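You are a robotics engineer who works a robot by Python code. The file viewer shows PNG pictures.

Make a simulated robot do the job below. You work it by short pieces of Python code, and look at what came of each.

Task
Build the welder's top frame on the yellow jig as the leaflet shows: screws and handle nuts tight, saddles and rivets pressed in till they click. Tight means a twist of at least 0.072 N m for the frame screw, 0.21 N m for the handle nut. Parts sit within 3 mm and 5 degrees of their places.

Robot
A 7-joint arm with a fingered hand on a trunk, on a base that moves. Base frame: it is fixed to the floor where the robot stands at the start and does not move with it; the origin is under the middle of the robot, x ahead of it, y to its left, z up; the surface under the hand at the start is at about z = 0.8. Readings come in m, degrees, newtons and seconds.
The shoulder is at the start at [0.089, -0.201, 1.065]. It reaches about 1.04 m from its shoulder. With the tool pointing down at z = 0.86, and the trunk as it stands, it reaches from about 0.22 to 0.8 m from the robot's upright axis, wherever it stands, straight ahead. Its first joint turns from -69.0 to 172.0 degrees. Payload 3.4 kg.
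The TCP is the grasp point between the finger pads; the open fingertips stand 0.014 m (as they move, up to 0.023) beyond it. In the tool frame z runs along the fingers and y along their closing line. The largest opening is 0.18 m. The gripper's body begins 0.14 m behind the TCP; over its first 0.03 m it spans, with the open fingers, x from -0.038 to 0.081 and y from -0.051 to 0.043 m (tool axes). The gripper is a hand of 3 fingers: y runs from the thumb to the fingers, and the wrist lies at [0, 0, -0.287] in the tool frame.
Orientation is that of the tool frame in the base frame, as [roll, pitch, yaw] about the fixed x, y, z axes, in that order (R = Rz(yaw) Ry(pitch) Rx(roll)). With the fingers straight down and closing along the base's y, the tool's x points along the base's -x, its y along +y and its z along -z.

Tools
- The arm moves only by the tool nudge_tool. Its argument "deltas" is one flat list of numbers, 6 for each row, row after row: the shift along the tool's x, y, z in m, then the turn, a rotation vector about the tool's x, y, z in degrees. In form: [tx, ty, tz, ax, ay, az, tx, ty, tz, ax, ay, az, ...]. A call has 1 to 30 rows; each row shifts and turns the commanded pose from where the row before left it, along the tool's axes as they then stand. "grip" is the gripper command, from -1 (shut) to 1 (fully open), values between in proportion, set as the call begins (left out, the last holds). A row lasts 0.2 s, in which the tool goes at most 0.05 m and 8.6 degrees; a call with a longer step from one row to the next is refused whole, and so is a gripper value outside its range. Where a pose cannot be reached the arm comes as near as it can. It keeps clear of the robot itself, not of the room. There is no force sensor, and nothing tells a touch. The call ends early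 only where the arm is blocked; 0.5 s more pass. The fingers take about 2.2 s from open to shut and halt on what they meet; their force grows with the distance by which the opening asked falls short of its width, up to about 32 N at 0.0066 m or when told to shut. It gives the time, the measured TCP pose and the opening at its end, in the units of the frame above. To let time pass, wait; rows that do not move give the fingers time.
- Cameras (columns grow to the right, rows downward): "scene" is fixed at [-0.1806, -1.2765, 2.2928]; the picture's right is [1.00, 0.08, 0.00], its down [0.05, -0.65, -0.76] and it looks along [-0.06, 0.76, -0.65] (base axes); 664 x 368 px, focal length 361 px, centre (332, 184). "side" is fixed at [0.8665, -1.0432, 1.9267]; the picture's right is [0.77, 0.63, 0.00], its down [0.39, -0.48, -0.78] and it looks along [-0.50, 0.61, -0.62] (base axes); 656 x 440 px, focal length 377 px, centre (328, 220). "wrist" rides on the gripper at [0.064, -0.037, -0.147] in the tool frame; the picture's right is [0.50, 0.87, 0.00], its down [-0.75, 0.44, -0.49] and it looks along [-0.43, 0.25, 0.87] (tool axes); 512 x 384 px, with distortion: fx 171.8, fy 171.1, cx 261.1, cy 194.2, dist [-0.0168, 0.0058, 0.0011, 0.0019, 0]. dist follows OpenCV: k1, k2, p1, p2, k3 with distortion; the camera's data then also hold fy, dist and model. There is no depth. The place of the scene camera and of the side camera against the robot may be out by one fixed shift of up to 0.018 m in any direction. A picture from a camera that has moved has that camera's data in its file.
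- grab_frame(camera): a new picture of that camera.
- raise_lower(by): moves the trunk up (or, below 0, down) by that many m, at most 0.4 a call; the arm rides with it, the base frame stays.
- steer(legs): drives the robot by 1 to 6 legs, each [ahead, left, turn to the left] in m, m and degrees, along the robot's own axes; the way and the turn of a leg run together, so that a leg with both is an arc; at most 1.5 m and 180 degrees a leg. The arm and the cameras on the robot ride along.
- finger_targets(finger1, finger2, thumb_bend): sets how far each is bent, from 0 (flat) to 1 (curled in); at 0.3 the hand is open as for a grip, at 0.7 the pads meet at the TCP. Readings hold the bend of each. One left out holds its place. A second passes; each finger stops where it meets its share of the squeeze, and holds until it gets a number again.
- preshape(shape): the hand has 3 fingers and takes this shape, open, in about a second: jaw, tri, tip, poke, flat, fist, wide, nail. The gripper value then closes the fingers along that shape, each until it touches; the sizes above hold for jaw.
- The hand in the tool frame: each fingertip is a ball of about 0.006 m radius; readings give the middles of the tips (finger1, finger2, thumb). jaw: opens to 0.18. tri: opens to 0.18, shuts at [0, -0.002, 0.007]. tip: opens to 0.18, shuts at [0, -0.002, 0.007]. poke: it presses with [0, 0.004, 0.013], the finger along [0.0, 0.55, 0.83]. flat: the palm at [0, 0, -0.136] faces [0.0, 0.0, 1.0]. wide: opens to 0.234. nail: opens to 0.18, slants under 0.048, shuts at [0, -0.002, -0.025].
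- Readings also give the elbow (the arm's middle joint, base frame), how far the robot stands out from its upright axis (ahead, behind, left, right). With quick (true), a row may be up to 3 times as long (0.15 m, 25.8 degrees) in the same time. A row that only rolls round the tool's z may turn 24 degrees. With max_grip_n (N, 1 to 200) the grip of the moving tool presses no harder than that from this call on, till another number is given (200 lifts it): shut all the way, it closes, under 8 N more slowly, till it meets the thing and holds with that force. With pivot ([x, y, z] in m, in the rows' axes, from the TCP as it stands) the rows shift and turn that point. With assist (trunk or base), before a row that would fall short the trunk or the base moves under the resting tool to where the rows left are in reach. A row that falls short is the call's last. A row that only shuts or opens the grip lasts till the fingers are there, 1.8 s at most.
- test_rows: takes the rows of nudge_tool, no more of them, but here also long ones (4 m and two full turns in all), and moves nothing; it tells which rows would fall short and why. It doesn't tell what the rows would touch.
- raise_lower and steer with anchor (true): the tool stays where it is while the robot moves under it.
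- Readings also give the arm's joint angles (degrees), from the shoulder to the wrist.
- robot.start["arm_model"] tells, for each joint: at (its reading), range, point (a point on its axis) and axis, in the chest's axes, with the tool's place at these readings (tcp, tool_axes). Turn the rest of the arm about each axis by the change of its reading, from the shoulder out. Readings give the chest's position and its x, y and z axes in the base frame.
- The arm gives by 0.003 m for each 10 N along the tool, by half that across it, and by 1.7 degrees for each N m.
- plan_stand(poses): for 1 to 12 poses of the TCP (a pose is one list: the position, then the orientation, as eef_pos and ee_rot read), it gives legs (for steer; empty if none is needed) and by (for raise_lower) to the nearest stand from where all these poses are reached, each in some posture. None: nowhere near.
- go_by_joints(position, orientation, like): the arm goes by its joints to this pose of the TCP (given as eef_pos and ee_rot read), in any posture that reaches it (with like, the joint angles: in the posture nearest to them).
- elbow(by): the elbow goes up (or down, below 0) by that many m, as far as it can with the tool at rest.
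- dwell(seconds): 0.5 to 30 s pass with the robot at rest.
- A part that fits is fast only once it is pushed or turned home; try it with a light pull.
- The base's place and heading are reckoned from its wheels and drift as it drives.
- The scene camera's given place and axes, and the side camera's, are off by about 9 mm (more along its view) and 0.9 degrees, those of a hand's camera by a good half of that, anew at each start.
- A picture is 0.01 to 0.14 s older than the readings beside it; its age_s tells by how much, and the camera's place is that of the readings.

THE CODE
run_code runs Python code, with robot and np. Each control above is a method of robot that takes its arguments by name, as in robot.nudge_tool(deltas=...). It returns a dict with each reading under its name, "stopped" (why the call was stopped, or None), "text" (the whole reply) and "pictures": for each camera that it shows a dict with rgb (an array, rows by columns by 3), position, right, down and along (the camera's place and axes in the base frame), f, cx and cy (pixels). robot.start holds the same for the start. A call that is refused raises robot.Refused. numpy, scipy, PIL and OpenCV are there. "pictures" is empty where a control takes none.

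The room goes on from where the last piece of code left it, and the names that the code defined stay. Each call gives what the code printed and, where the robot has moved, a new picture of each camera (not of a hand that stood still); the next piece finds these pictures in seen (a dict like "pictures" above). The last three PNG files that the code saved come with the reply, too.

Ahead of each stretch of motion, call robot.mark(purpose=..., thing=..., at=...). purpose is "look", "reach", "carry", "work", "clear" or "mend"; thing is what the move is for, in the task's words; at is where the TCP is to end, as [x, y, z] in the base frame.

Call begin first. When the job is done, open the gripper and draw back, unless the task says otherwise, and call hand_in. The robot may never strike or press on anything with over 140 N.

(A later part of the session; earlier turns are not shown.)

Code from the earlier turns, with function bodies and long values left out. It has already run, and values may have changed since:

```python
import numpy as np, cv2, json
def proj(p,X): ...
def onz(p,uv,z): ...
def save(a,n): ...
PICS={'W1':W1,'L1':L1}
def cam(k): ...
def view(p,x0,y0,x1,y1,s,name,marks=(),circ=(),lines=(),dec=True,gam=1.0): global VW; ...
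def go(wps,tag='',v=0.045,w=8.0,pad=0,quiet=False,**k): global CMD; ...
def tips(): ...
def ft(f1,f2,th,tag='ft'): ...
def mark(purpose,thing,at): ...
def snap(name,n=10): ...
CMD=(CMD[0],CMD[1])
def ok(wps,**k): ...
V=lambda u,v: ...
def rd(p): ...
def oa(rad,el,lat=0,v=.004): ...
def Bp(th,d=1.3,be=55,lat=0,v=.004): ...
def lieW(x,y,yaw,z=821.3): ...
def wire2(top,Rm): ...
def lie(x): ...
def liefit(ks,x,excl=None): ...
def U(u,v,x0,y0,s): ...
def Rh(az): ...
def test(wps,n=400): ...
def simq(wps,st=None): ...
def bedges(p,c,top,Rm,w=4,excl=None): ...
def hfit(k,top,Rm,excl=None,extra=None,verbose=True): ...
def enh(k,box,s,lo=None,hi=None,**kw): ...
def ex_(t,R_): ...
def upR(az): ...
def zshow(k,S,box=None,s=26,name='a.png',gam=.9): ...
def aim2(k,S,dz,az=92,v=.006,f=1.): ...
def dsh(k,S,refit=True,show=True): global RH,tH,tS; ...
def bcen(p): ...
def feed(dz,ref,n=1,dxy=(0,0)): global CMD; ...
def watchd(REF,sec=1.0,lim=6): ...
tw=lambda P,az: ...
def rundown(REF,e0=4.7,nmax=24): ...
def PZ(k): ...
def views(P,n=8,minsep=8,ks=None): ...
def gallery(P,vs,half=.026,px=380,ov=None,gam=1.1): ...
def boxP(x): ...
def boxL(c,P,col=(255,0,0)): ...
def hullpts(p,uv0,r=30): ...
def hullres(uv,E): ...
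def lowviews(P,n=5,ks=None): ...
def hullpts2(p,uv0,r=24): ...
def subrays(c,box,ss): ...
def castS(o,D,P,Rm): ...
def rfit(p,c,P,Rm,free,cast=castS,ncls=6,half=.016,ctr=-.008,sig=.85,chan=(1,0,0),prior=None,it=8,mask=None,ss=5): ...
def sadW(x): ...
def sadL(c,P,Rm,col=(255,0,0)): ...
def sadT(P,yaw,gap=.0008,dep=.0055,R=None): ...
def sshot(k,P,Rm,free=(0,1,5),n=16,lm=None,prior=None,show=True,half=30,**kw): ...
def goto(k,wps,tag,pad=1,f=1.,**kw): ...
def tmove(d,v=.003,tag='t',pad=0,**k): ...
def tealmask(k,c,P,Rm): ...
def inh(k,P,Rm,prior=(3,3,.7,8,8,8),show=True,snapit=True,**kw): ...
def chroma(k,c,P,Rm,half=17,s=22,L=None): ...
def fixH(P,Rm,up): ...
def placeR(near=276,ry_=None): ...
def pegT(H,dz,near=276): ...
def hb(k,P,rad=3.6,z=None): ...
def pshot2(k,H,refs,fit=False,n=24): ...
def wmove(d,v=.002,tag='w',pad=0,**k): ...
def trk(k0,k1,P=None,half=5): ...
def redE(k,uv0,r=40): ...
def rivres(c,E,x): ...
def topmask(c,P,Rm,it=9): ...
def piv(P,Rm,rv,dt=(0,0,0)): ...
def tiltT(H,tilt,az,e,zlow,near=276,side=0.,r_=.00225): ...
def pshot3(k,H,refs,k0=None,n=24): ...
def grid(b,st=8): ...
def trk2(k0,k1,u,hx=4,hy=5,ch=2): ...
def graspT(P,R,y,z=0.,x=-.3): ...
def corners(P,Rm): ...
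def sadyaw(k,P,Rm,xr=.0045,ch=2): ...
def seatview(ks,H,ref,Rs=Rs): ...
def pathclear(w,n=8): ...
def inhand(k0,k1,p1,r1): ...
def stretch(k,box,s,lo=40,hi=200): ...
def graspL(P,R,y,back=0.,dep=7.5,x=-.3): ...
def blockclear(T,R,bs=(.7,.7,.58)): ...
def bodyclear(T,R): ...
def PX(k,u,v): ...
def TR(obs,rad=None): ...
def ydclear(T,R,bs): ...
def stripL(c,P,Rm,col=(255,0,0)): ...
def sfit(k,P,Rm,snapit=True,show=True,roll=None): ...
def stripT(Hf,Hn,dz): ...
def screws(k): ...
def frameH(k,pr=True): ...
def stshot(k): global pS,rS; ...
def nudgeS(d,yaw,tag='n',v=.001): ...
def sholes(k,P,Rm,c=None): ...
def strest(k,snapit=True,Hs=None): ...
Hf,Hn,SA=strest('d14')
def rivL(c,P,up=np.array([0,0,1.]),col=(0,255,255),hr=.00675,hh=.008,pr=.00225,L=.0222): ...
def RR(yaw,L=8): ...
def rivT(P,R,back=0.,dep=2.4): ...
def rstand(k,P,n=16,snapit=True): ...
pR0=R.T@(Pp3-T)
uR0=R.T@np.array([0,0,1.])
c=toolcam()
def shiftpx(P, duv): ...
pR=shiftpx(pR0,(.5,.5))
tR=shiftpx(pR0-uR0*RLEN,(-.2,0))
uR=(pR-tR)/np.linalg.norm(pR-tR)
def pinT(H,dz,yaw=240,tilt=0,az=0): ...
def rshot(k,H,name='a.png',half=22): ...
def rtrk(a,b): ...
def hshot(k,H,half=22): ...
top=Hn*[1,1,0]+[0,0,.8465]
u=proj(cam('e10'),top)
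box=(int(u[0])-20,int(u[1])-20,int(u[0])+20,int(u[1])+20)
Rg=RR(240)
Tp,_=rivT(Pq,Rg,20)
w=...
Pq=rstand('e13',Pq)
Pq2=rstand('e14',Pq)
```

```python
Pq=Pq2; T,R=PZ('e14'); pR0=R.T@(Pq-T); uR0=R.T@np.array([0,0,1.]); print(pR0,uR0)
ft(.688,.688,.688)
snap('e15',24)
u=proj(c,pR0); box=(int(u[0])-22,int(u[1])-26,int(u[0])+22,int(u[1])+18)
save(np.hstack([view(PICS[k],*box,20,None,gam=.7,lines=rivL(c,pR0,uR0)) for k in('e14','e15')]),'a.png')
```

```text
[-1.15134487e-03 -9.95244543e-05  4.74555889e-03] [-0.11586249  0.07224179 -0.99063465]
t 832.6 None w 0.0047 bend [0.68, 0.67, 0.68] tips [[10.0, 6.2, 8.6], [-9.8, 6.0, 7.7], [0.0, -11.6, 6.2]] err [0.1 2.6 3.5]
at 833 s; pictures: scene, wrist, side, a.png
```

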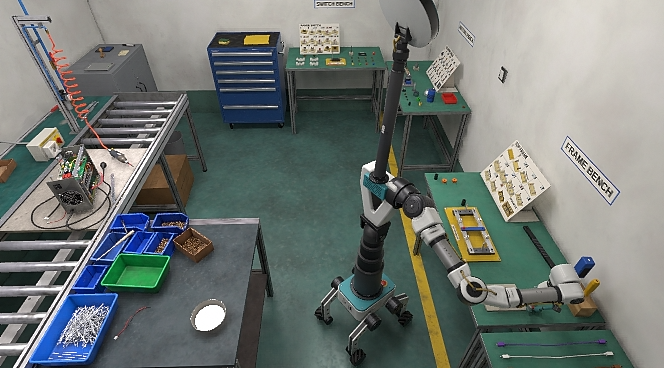

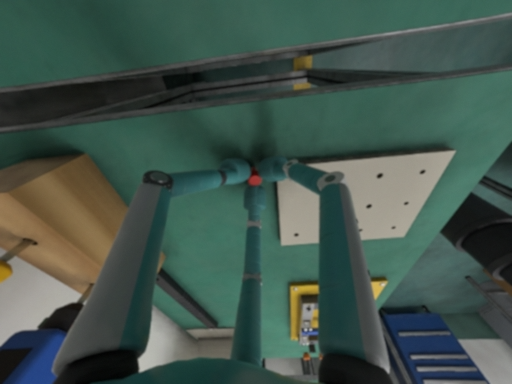

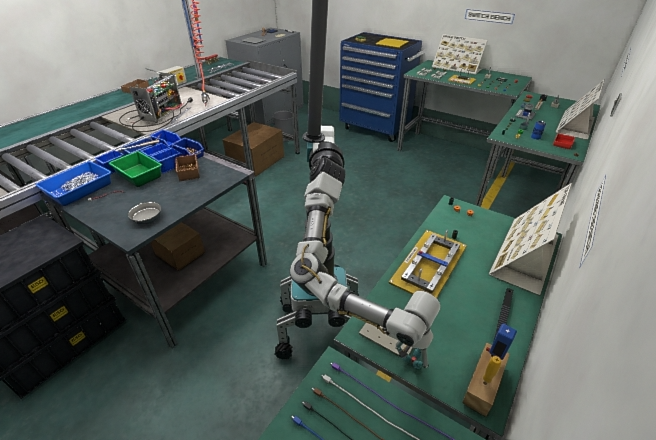

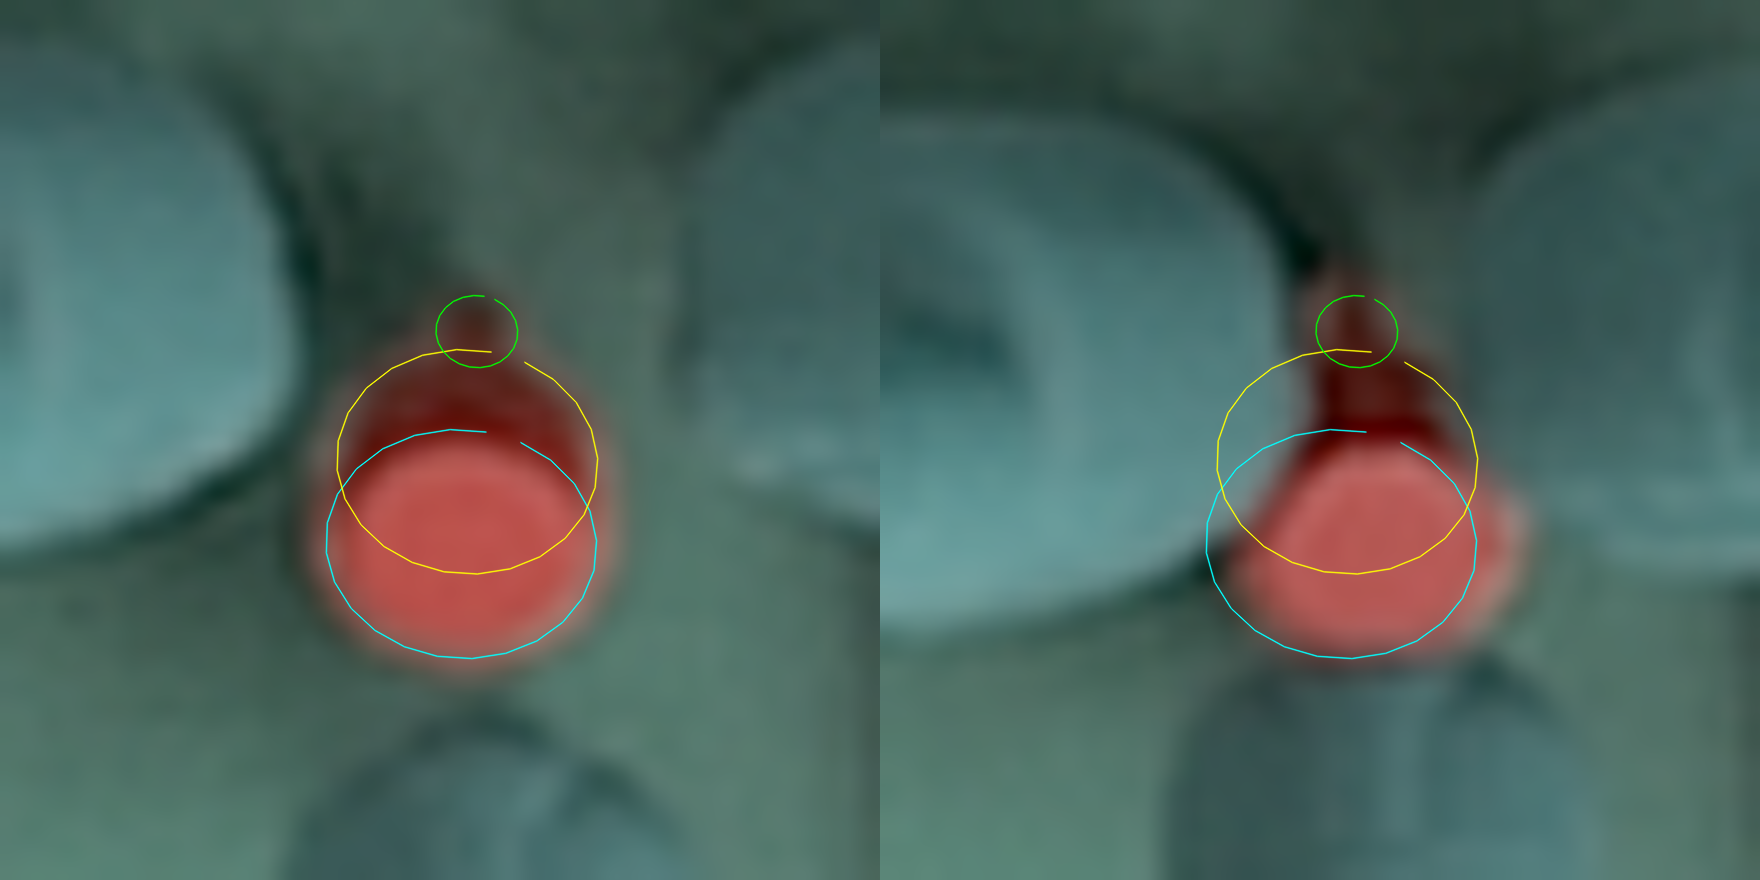

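```python
pR=shiftpx(pR0,(1.3,-.3)); tR=shiftpx(pR0-uR0*.0222,(0,-.3)); uR=(pR-tR)/np.linalg.norm(pR-tR); print(pR*1e3,tR*1e3,uR)
print(SA)
H=SA[1].copy(); Tt,Rt=pinT(H,10)
T0,R0=PZ('e15')
wps=[(T0+[0,0,.012],R0,.006),(T0+[0,0,.05],R0,.02),(np.array([.620,-.18,.905]),Rt,.045),(np.array([.590,-.02,.905]),Rt,.045),(Tt+[.004,-.012,.022],Rt,.035),(Tt,Rt,.012)]
print(ok(wps)); print(pathclear(wps)); print(Tt)
```

```text
[-0.20063572  0.85864627  4.70424037] [ 1.74679295 -1.87864195 26.6867336 ] [-0.0875733   0.12309224 -0.98852376]
[array([0.43661234, 0.07925942, 0.8385    ]), array([0.54013758, 0.09004134, 0.8385    ])]
True
75.7
[0.5410659  0.08879635 0.87526473]
at 833 s; pictures: scene, wrist, side
```

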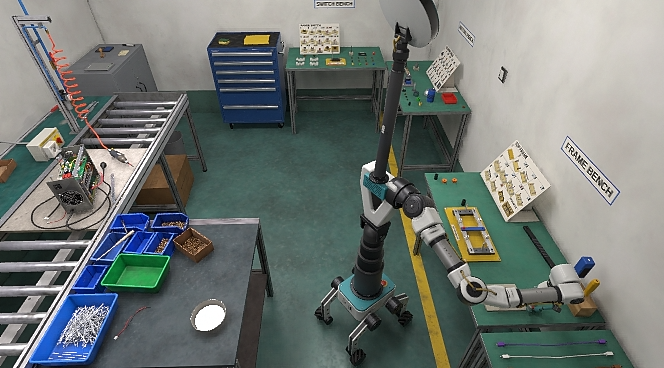

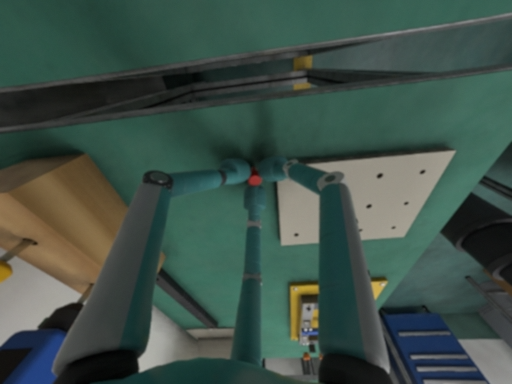

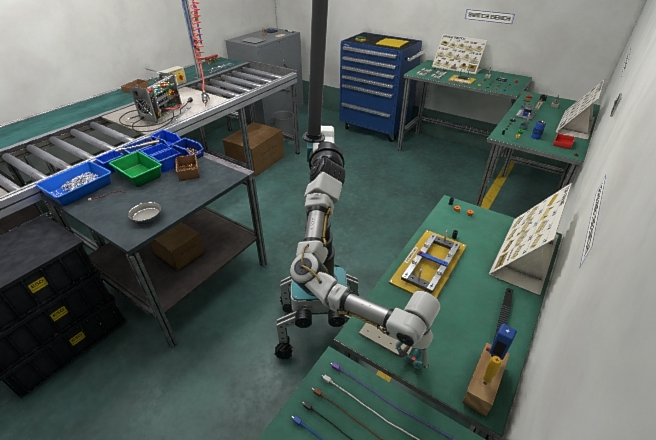

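```python
mark('carry','second rivet',Tt)
off=np.array([.0003,.0016,.0012])
T0c=CMD[0].copy()
wps=[(T0c+[0,0,.012],CMD[1],.006),(T0c+[0,0,.05],CMD[1],.02),(np.array([.620,-.18,.905]),Rt,.045),(np.array([.590,-.02,.905]),Rt,.045),(Tt+[.004,-.012,.022]-off,Rt,.035),(Tt-off,Rt,.012)]
go(wps,'cq',pad=1)
rshot('e16',H)
```

```text
t 837.0 pos [541.1  89.  876.9] w 0.0041 q [-47 120  30 100 -68  58  96] err [0.3 1.8 2.8] [-0.24 -0.24 -0.05]
e16 t 837.0 pin minus hole [-0.76 -0.09 10.72] lean [-0.2  0.2] pose-cmd [-0.6  1.6  1.9] saddle [ 0.37 -0.29] [[10.0, 6.2, 8.6], [-9.8, 6.0, 7.7], [-0.6, -10.1, 7.1]]
at 837 s; pictures: scene, wrist, side, a.png
```

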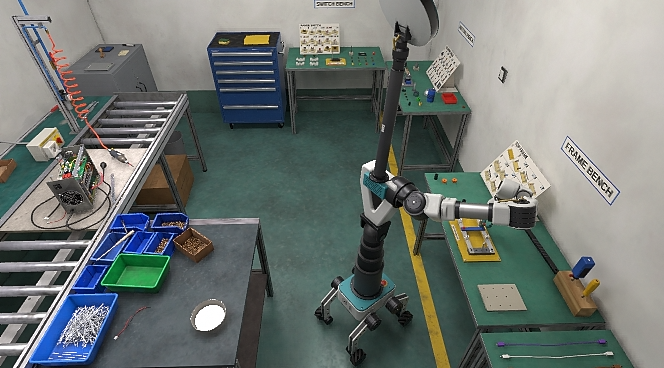

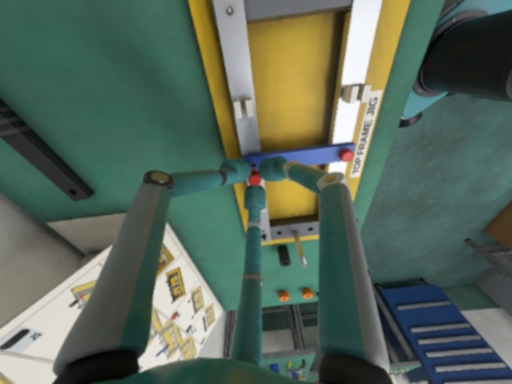

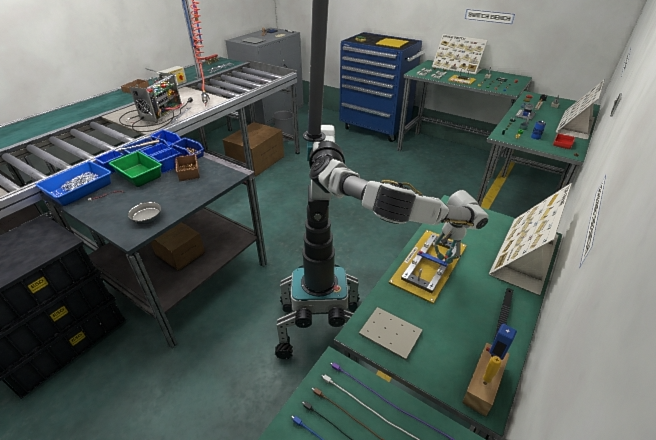

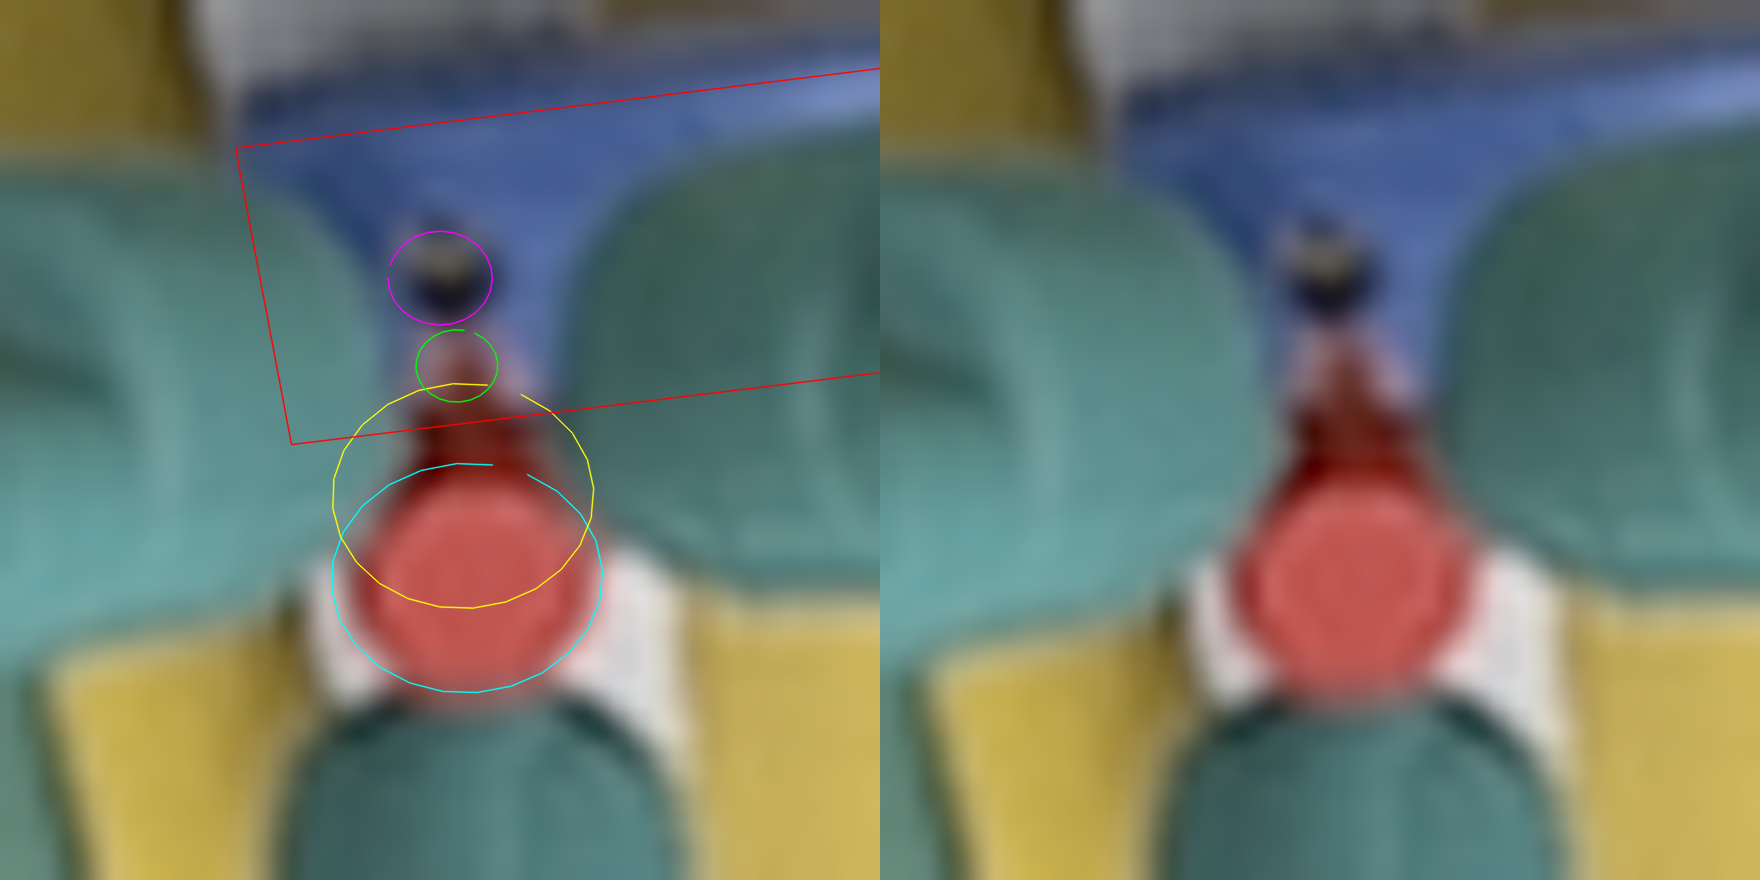

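```python
pR=shiftpx(pR,(.3,.1)); tR=shiftpx(tR,(.5,-.1)); uR=(pR-tR)/np.linalg.norm(pR-tR)
cc=cam('e16'); H=onz(cc,proj(cc,SA[1])+[.25,-.3],.8385); print(H)
goto('e16',[pinT(H,4)+(.006,),pinT(H,1.5)+(.003,)],'cq2')
rshot('e17',H)
```

```text
[0.53983818 0.08966872 0.8385    ]
t 838.2 pos [542.1  88.9 867.2] w 0.0022 q [-48 119  30 100 -69  56  96] err [0.5 2.3 2.4] [-0.17 -0.29  0.01]
e17 t 838.2 pin minus hole [0.81 0.15 1.44] lean [-0.   0.1] pose-cmd [0.2 1.8 1.9] saddle [ 0.31 -0.16] [[8.8, 4.7, 6.6], [-8.6, 6.4, 8.0], [-0.6, -9.6, 7.9]]
at 838 s; pictures: scene, wrist, side, a.png
```

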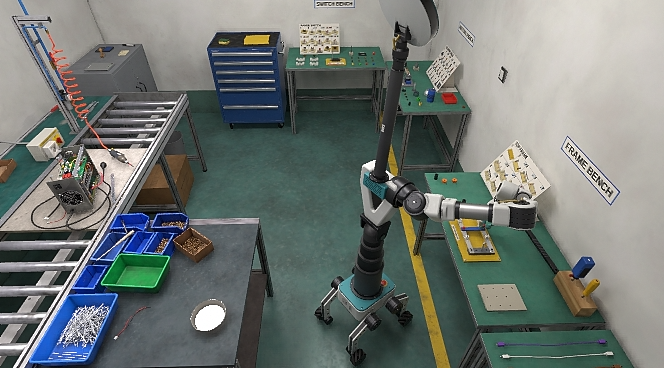

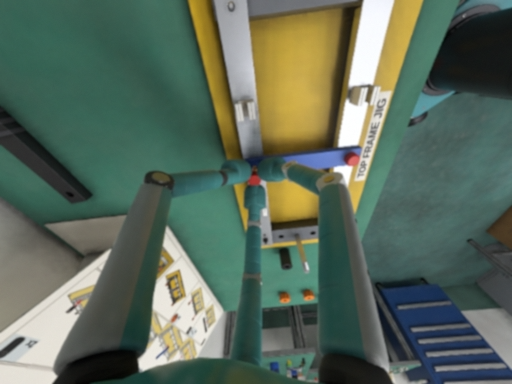

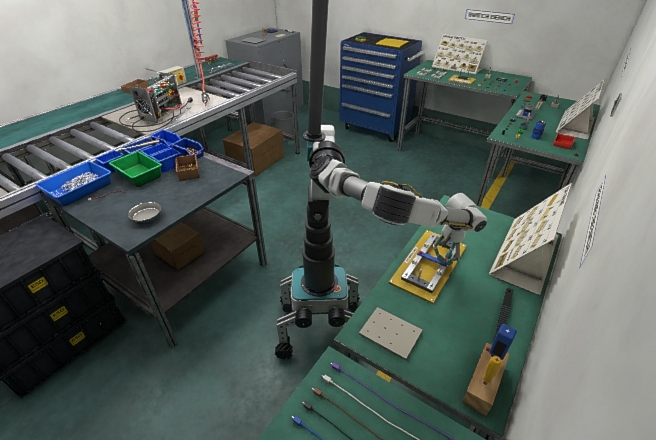

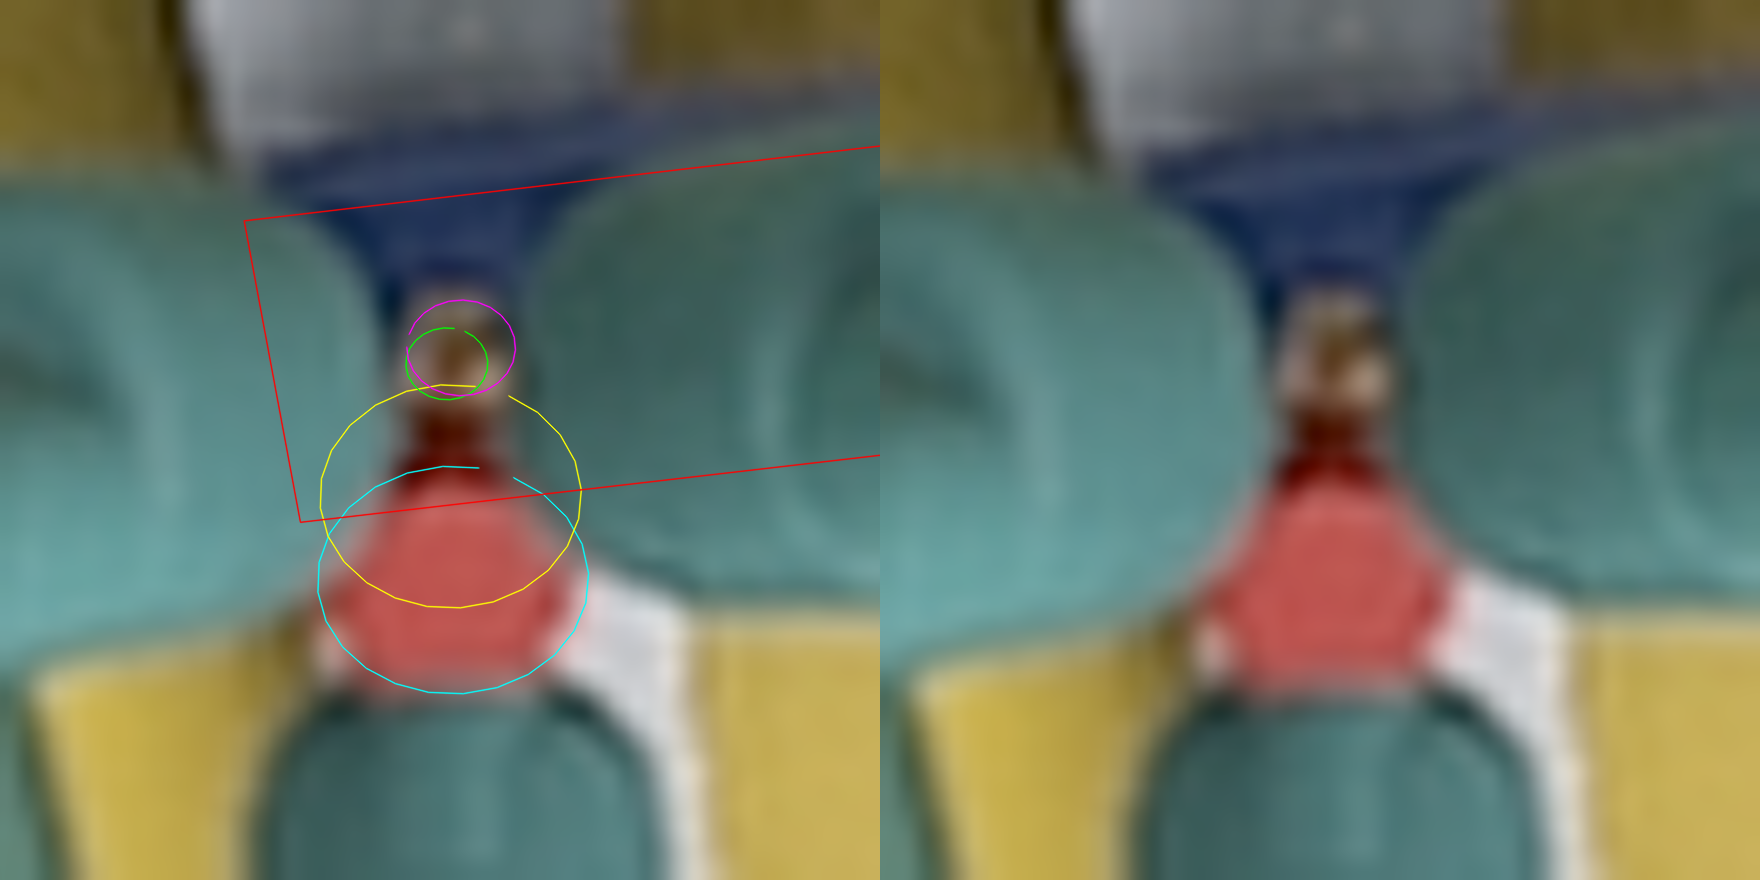

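```python
u=proj(c,pR); box=(int(u[0])-16,int(u[1])-24,int(u[0])+16,int(u[1])+12)
ks=[k for k in ['e3','e4','e5','e6','e7','e8','e15','e16','e17'] if k in PICS]
snap('e18',24); ks.append('e18')
ims=[view(PICS[k],*box,12,None,gam=.7) for k in ks]
print(ks,[np.round(PZ(k)[0]*1e3,1) for k in ks],tips())
save(np.vstack([np.hstack(ims[:5]),np.hstack(ims[5:10])]),'a.png')
```

```text
['e3', 'e4', 'e5', 'e6', 'e7', 'e8', 'e15', 'e16', 'e17', 'e18'] [array([ 659.6, -263.5,  827.3]), array([436.9,  77. , 874.7]), array([436.6,  75.9, 867.2]), array([437.9,  77.2, 863.2]), array([435.8,  79.7, 861.8]), array([436.4,  79.6, 861.9]), array([ 657. , -353.4,  828. ]), array([540.2,  88.8, 876. ]), array([541.8,  88.4, 866.7]), array([542.1,  88.7, 866.8])] [[8.8, 4.7, 6.6], [-8.6, 6.4, 8.0], [-0.6, -9.6, 7.9]]
at 838 s; pictures: a.png
```

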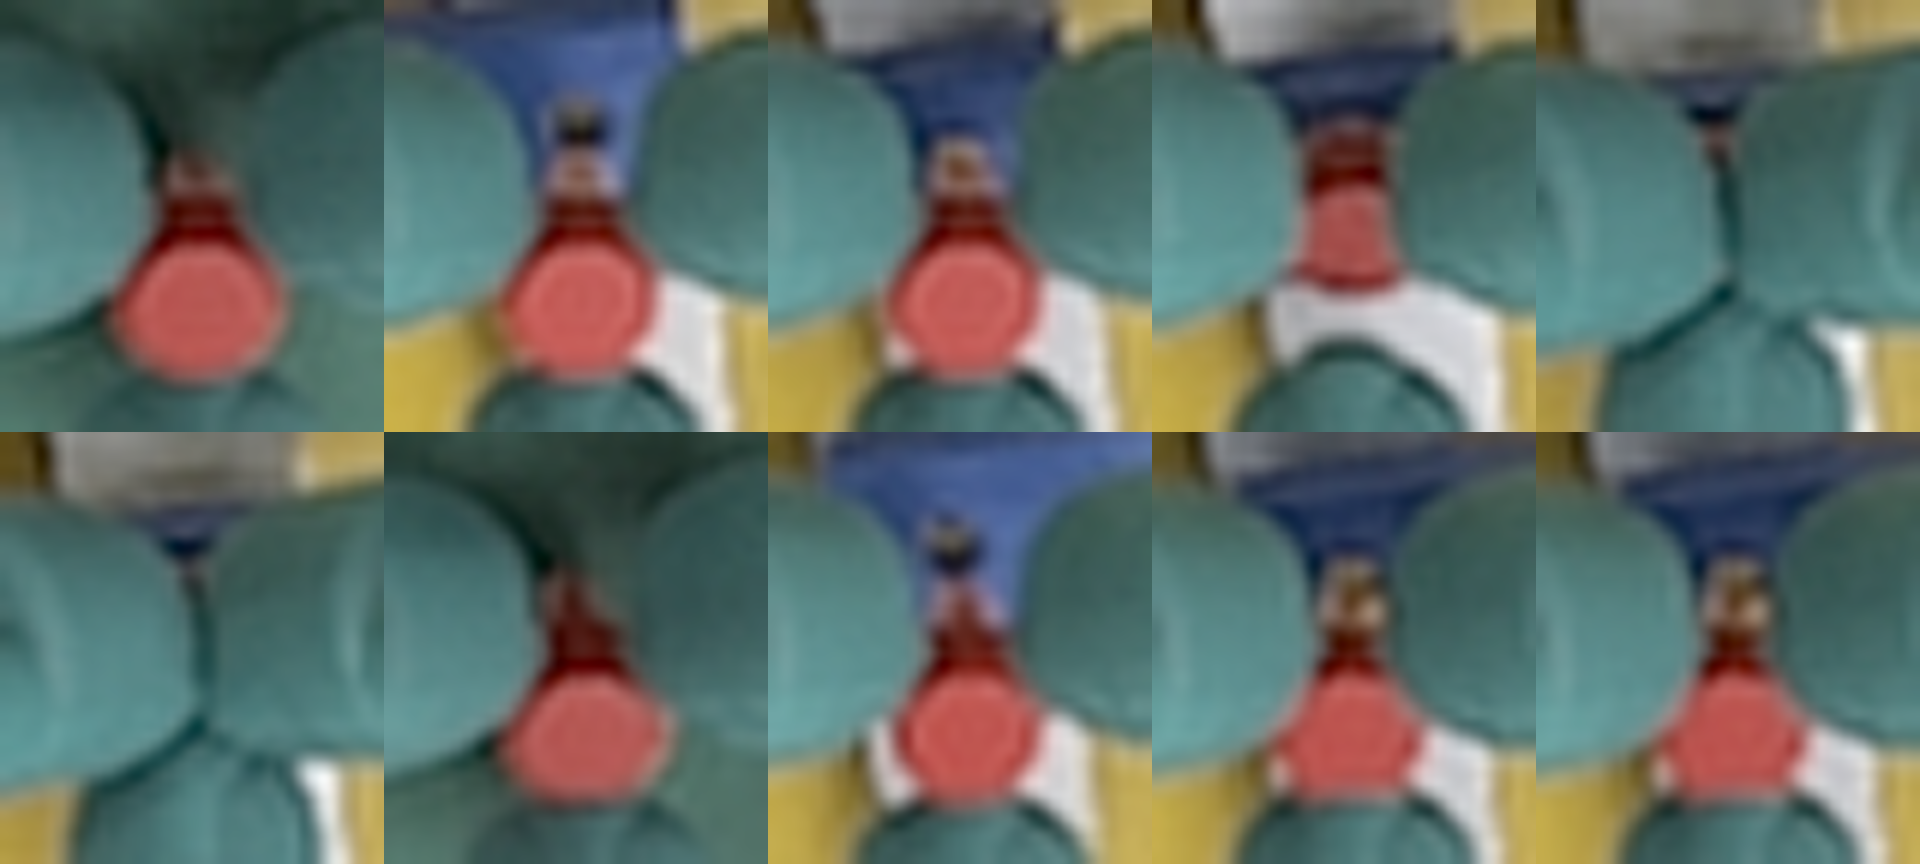

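```python
mark('work','second rivet',CMD[0]+[0,0,-.004])
go([(CMD[0]+[-.0008,-.0002,-.0008],CMD[1],.002),(CMD[0]+[-.0008,-.0002,-.0045],CMD[1],.002)],'iq',pad=1)
rshot('e19',H)
```

```text
t 839.0 pos [540.7  88.8 864.7] w 0.0021 q [-48 119  30 100 -69  56  96] err [-0.1  2.4  4.4] [-0.   -0.39 -0.09]
e19 t 839.0 pin minus hole [ 0.13  0.39 -0.39] lean [-0.1 -0.1] pose-cmd [0.3 2.1 4.5] saddle [ 0.36 -0.12] [[8.8, 4.7, 6.6], [-9.5, 6.1, 6.5], [-0.6, -9.6, 7.9]]
at 839 s; pictures: scene, wrist, side, a.png
```

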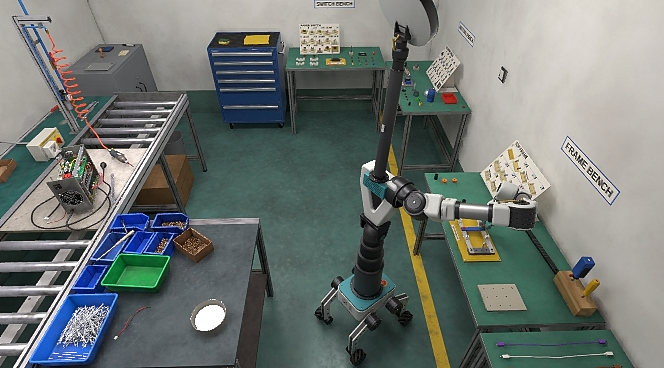

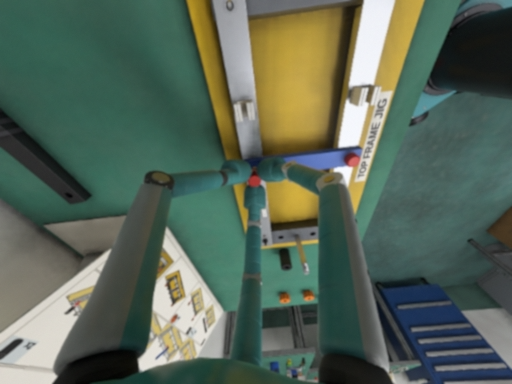

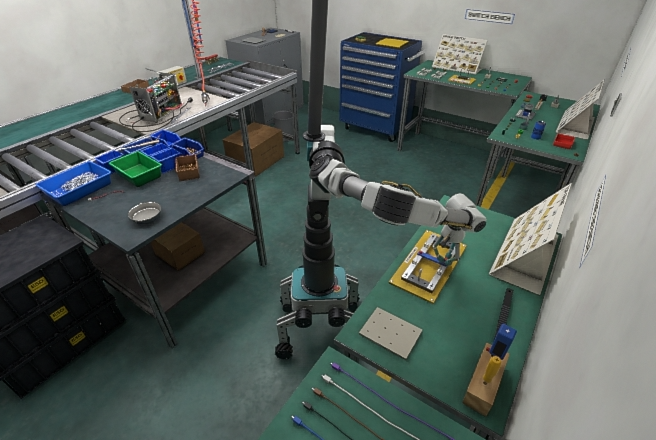

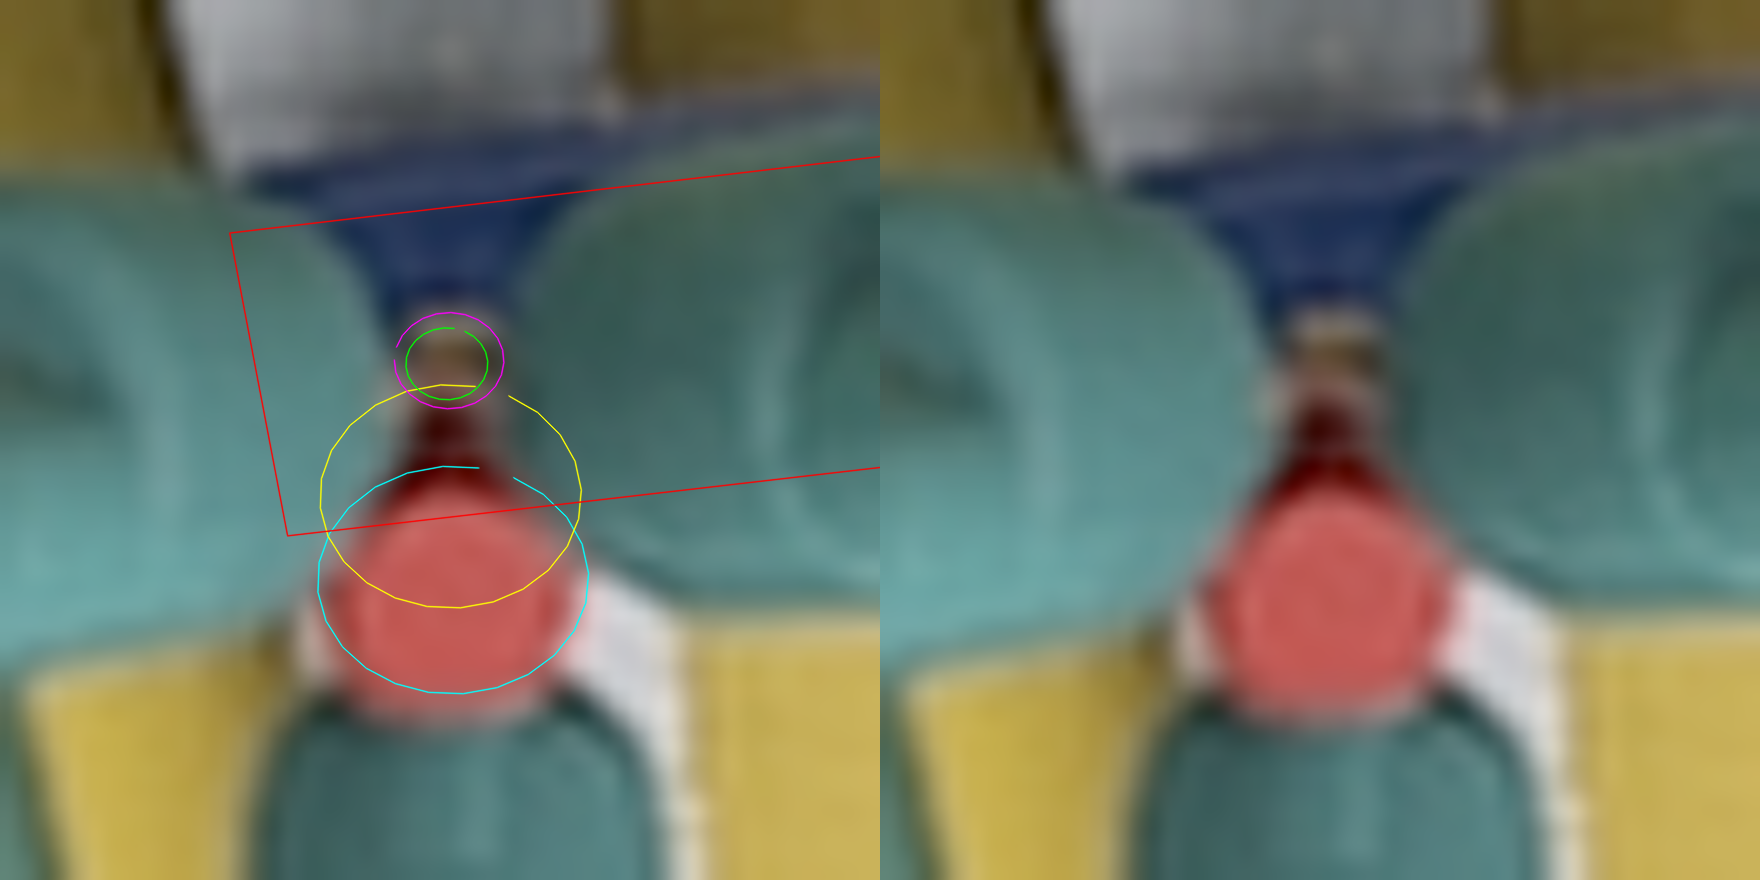

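```python
go([(CMD[0]+[0,-.0003,.0022],CMD[1],.0025),(CMD[0]+[0,-.0013,.0022],CMD[1],.001)],'iq',pad=1)
rshot('e20',H)
```

```text
t 839.7 pos [540.5  88.4 865.2] w 0.0019 q [-48 119  30 101 -69  56  96] err [-0.3  3.3  2.7] [-0.09 -0.34 -0.09]
e20 t 839.7 pin minus hole [-0.14 -0.41  0.04] lean [-0.1  0. ] pose-cmd [0.1 2.7 2.8] saddle [ 0.38 -0.42] [[8.8, 4.7, 6.6], [-9.5, 6.1, 6.5], [-0.6, -9.6, 7.9]]
at 840 s; pictures: scene, wrist, side, a.png
```

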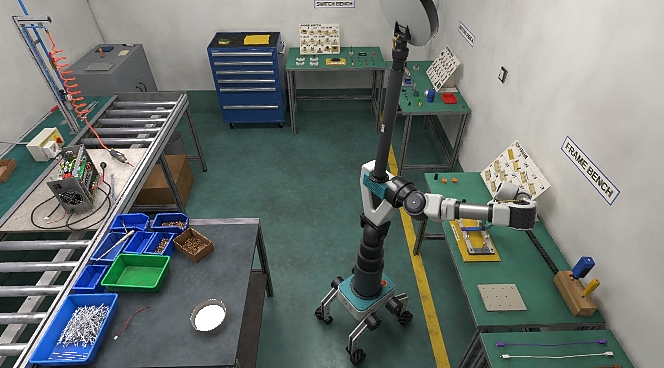

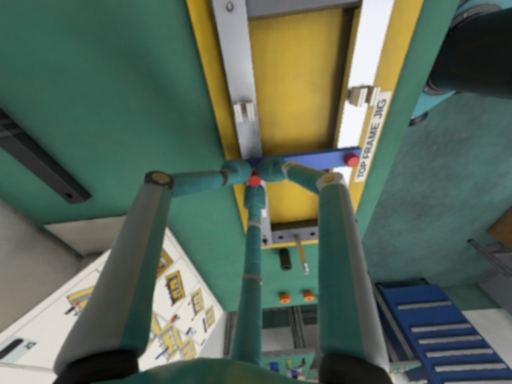

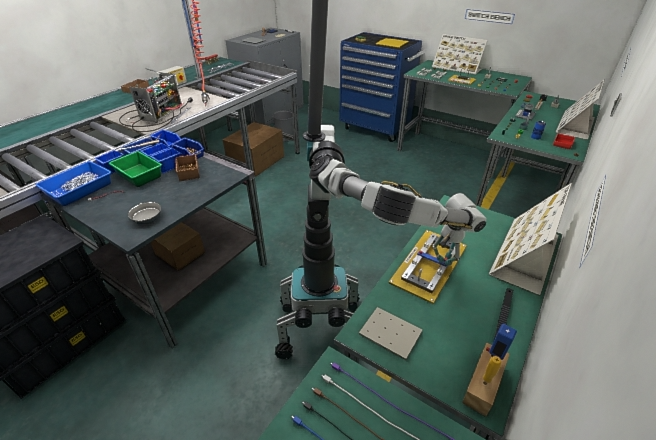

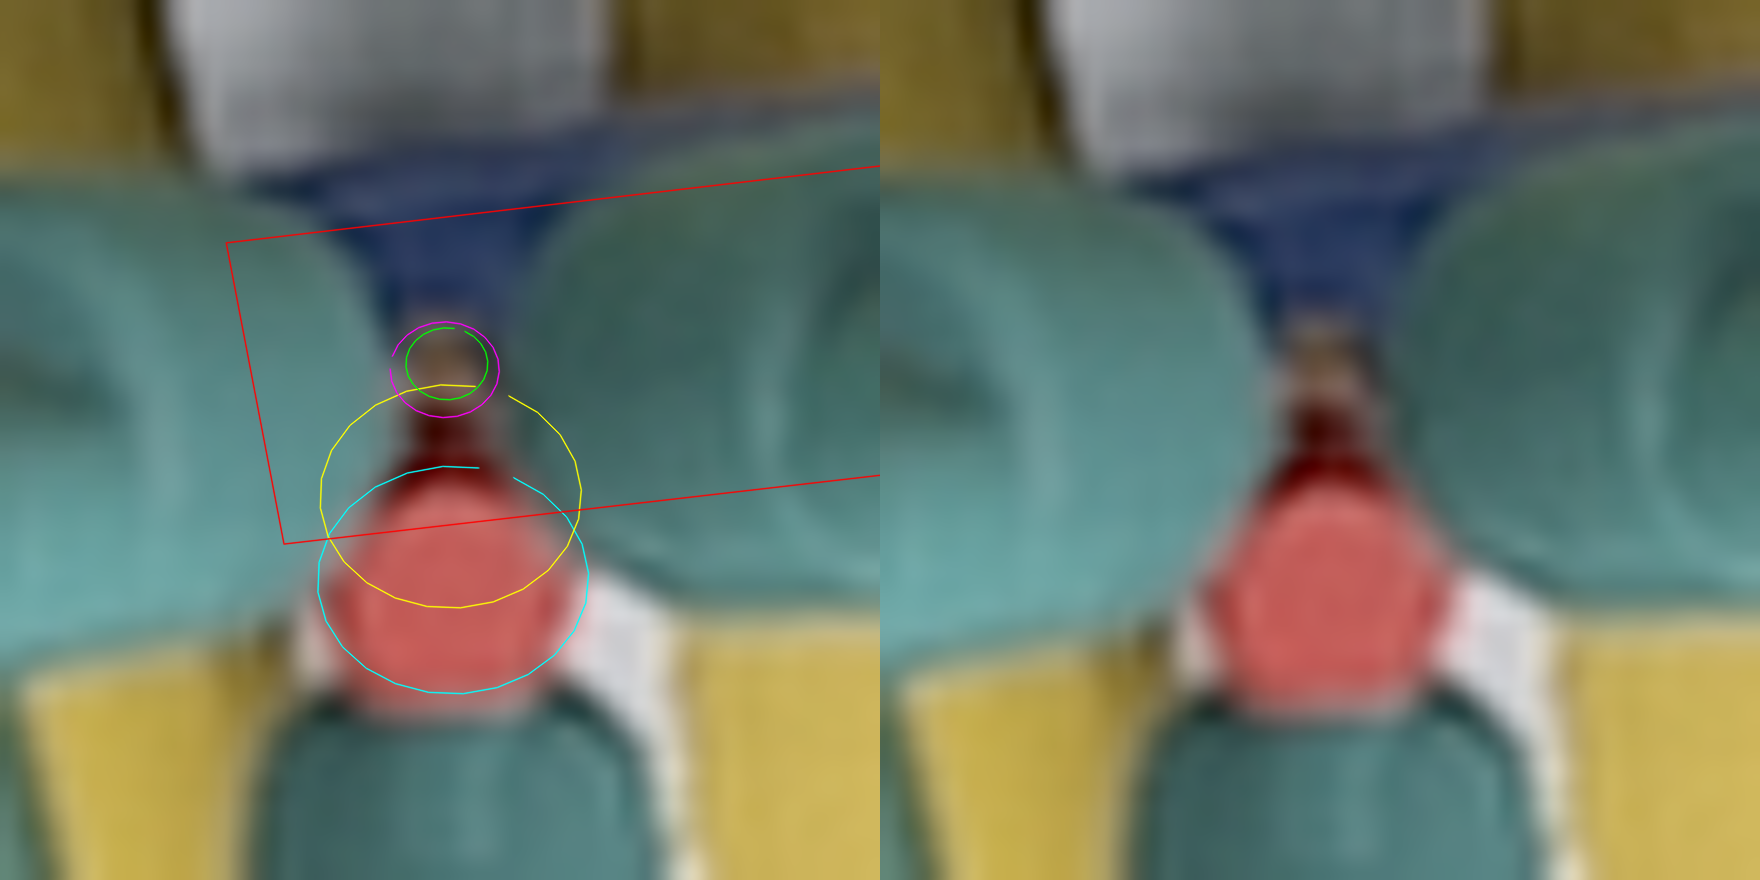

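```python
go([(CMD[0]+[0,-.0008,.0003],CMD[1],.001),(CMD[0]+[0,-.0008,-.0025],CMD[1],.0015)],'iq',pad=1)
rshot('e21',H)
```

```text
t 840.8 pos [541.6  86.9 864.2] w 0.0022 q [-48 119  30 100 -69  56  96] err [0.8 2.6 4.2] [-0.09 -0.34 -0.09]
e21 t 840.8 pin minus hole [ 0.29 -1.82 -1.78] lean [-0.1  0. ] pose-cmd [0.5 2.1 3.4] saddle [ 0.35 -0.25] [[9.1, 5.5, 6.4], [-7.8, 5.0, 7.0], [-0.6, -9.6, 7.9]]
at 841 s; pictures: scene, wrist, side, a.png
```

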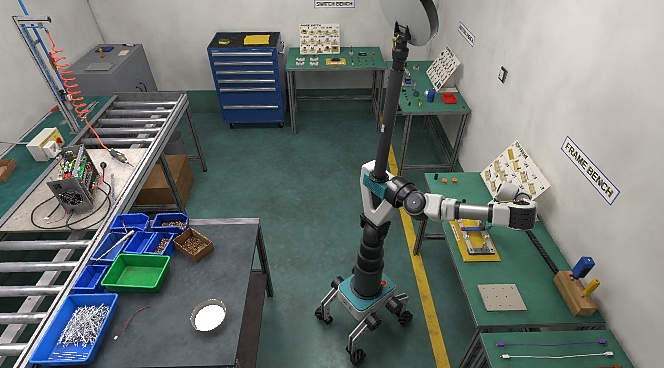

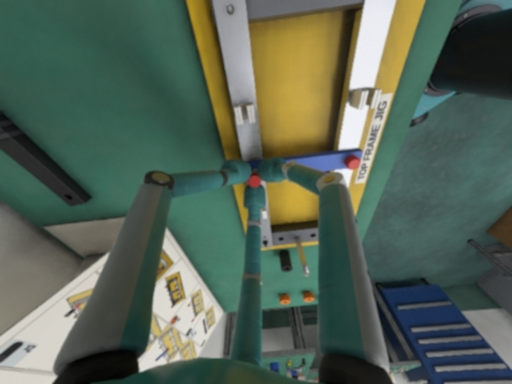

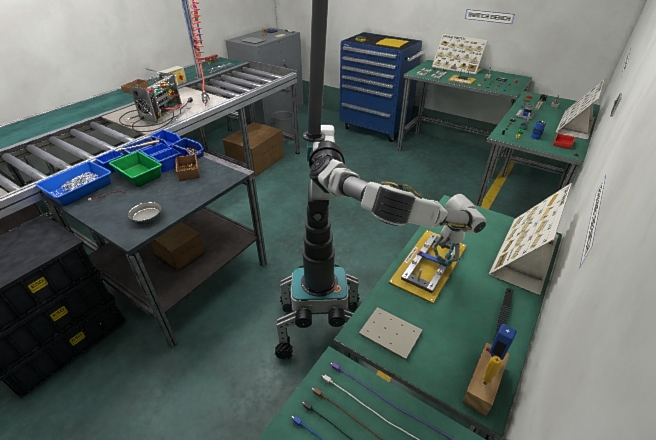

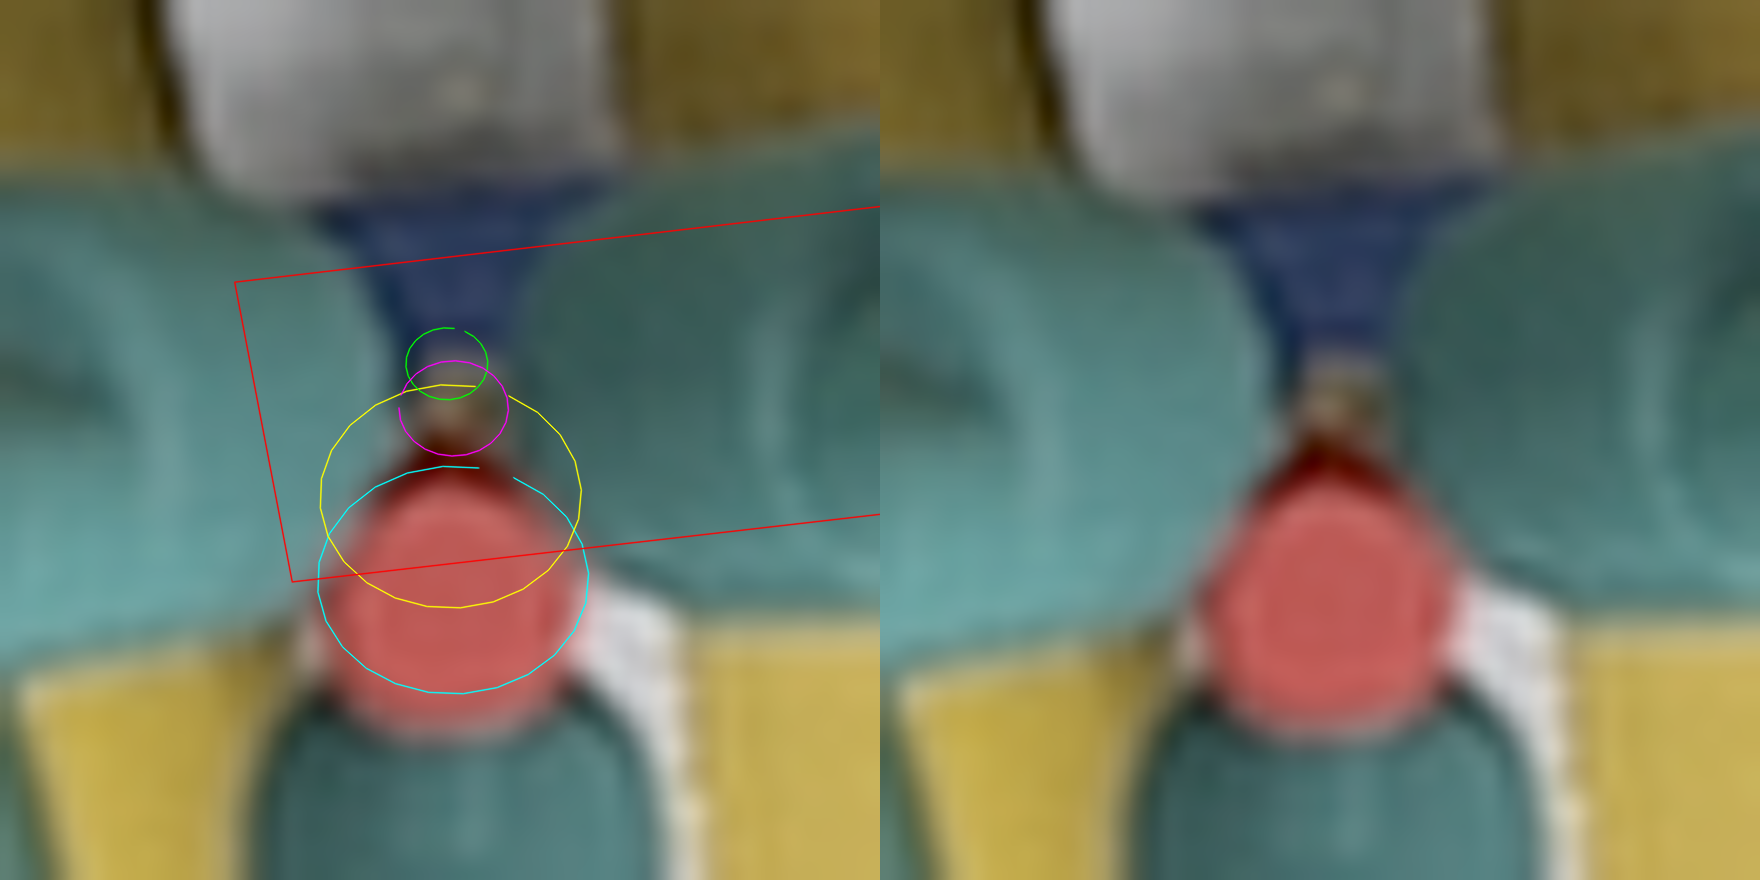

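```python
mark('mend','second rivet',CMD[0]+[0,0,.008])
go([(CMD[0]+[0,0,.008],CMD[1],.004)],'iq',pad=1)
rshot('e22',H)
u=proj(c,pR); box=(int(u[0])-14,int(u[1])-24,int(u[0])+14,int(u[1])+12)
ims=[view(PICS[k],*box,16,None,gam=.6) for k in ['e16','e17','e21','e22']]
save(np.hstack(ims),'b.png')
```

```text
t 841.6 pos [540.6  87.2 868.7] w 0.0022 q [-47 119  30 101 -69  56  96] err [-0.2  2.9  0.7] [-0.21 -0.15 -0.18]
e22 t 841.6 pin minus hole [-0.47 -2.    3.79] lean [0.1 0.1] pose-cmd [-0.2  1.9  1. ] saddle [ 0.51 -0.03] [[9.1, 5.5, 6.4], [-8.6, 4.7, 7.0], [-0.6, -9.6, 7.9]]
at 842 s; pictures: scene, wrist, side, a.png, b.png
```

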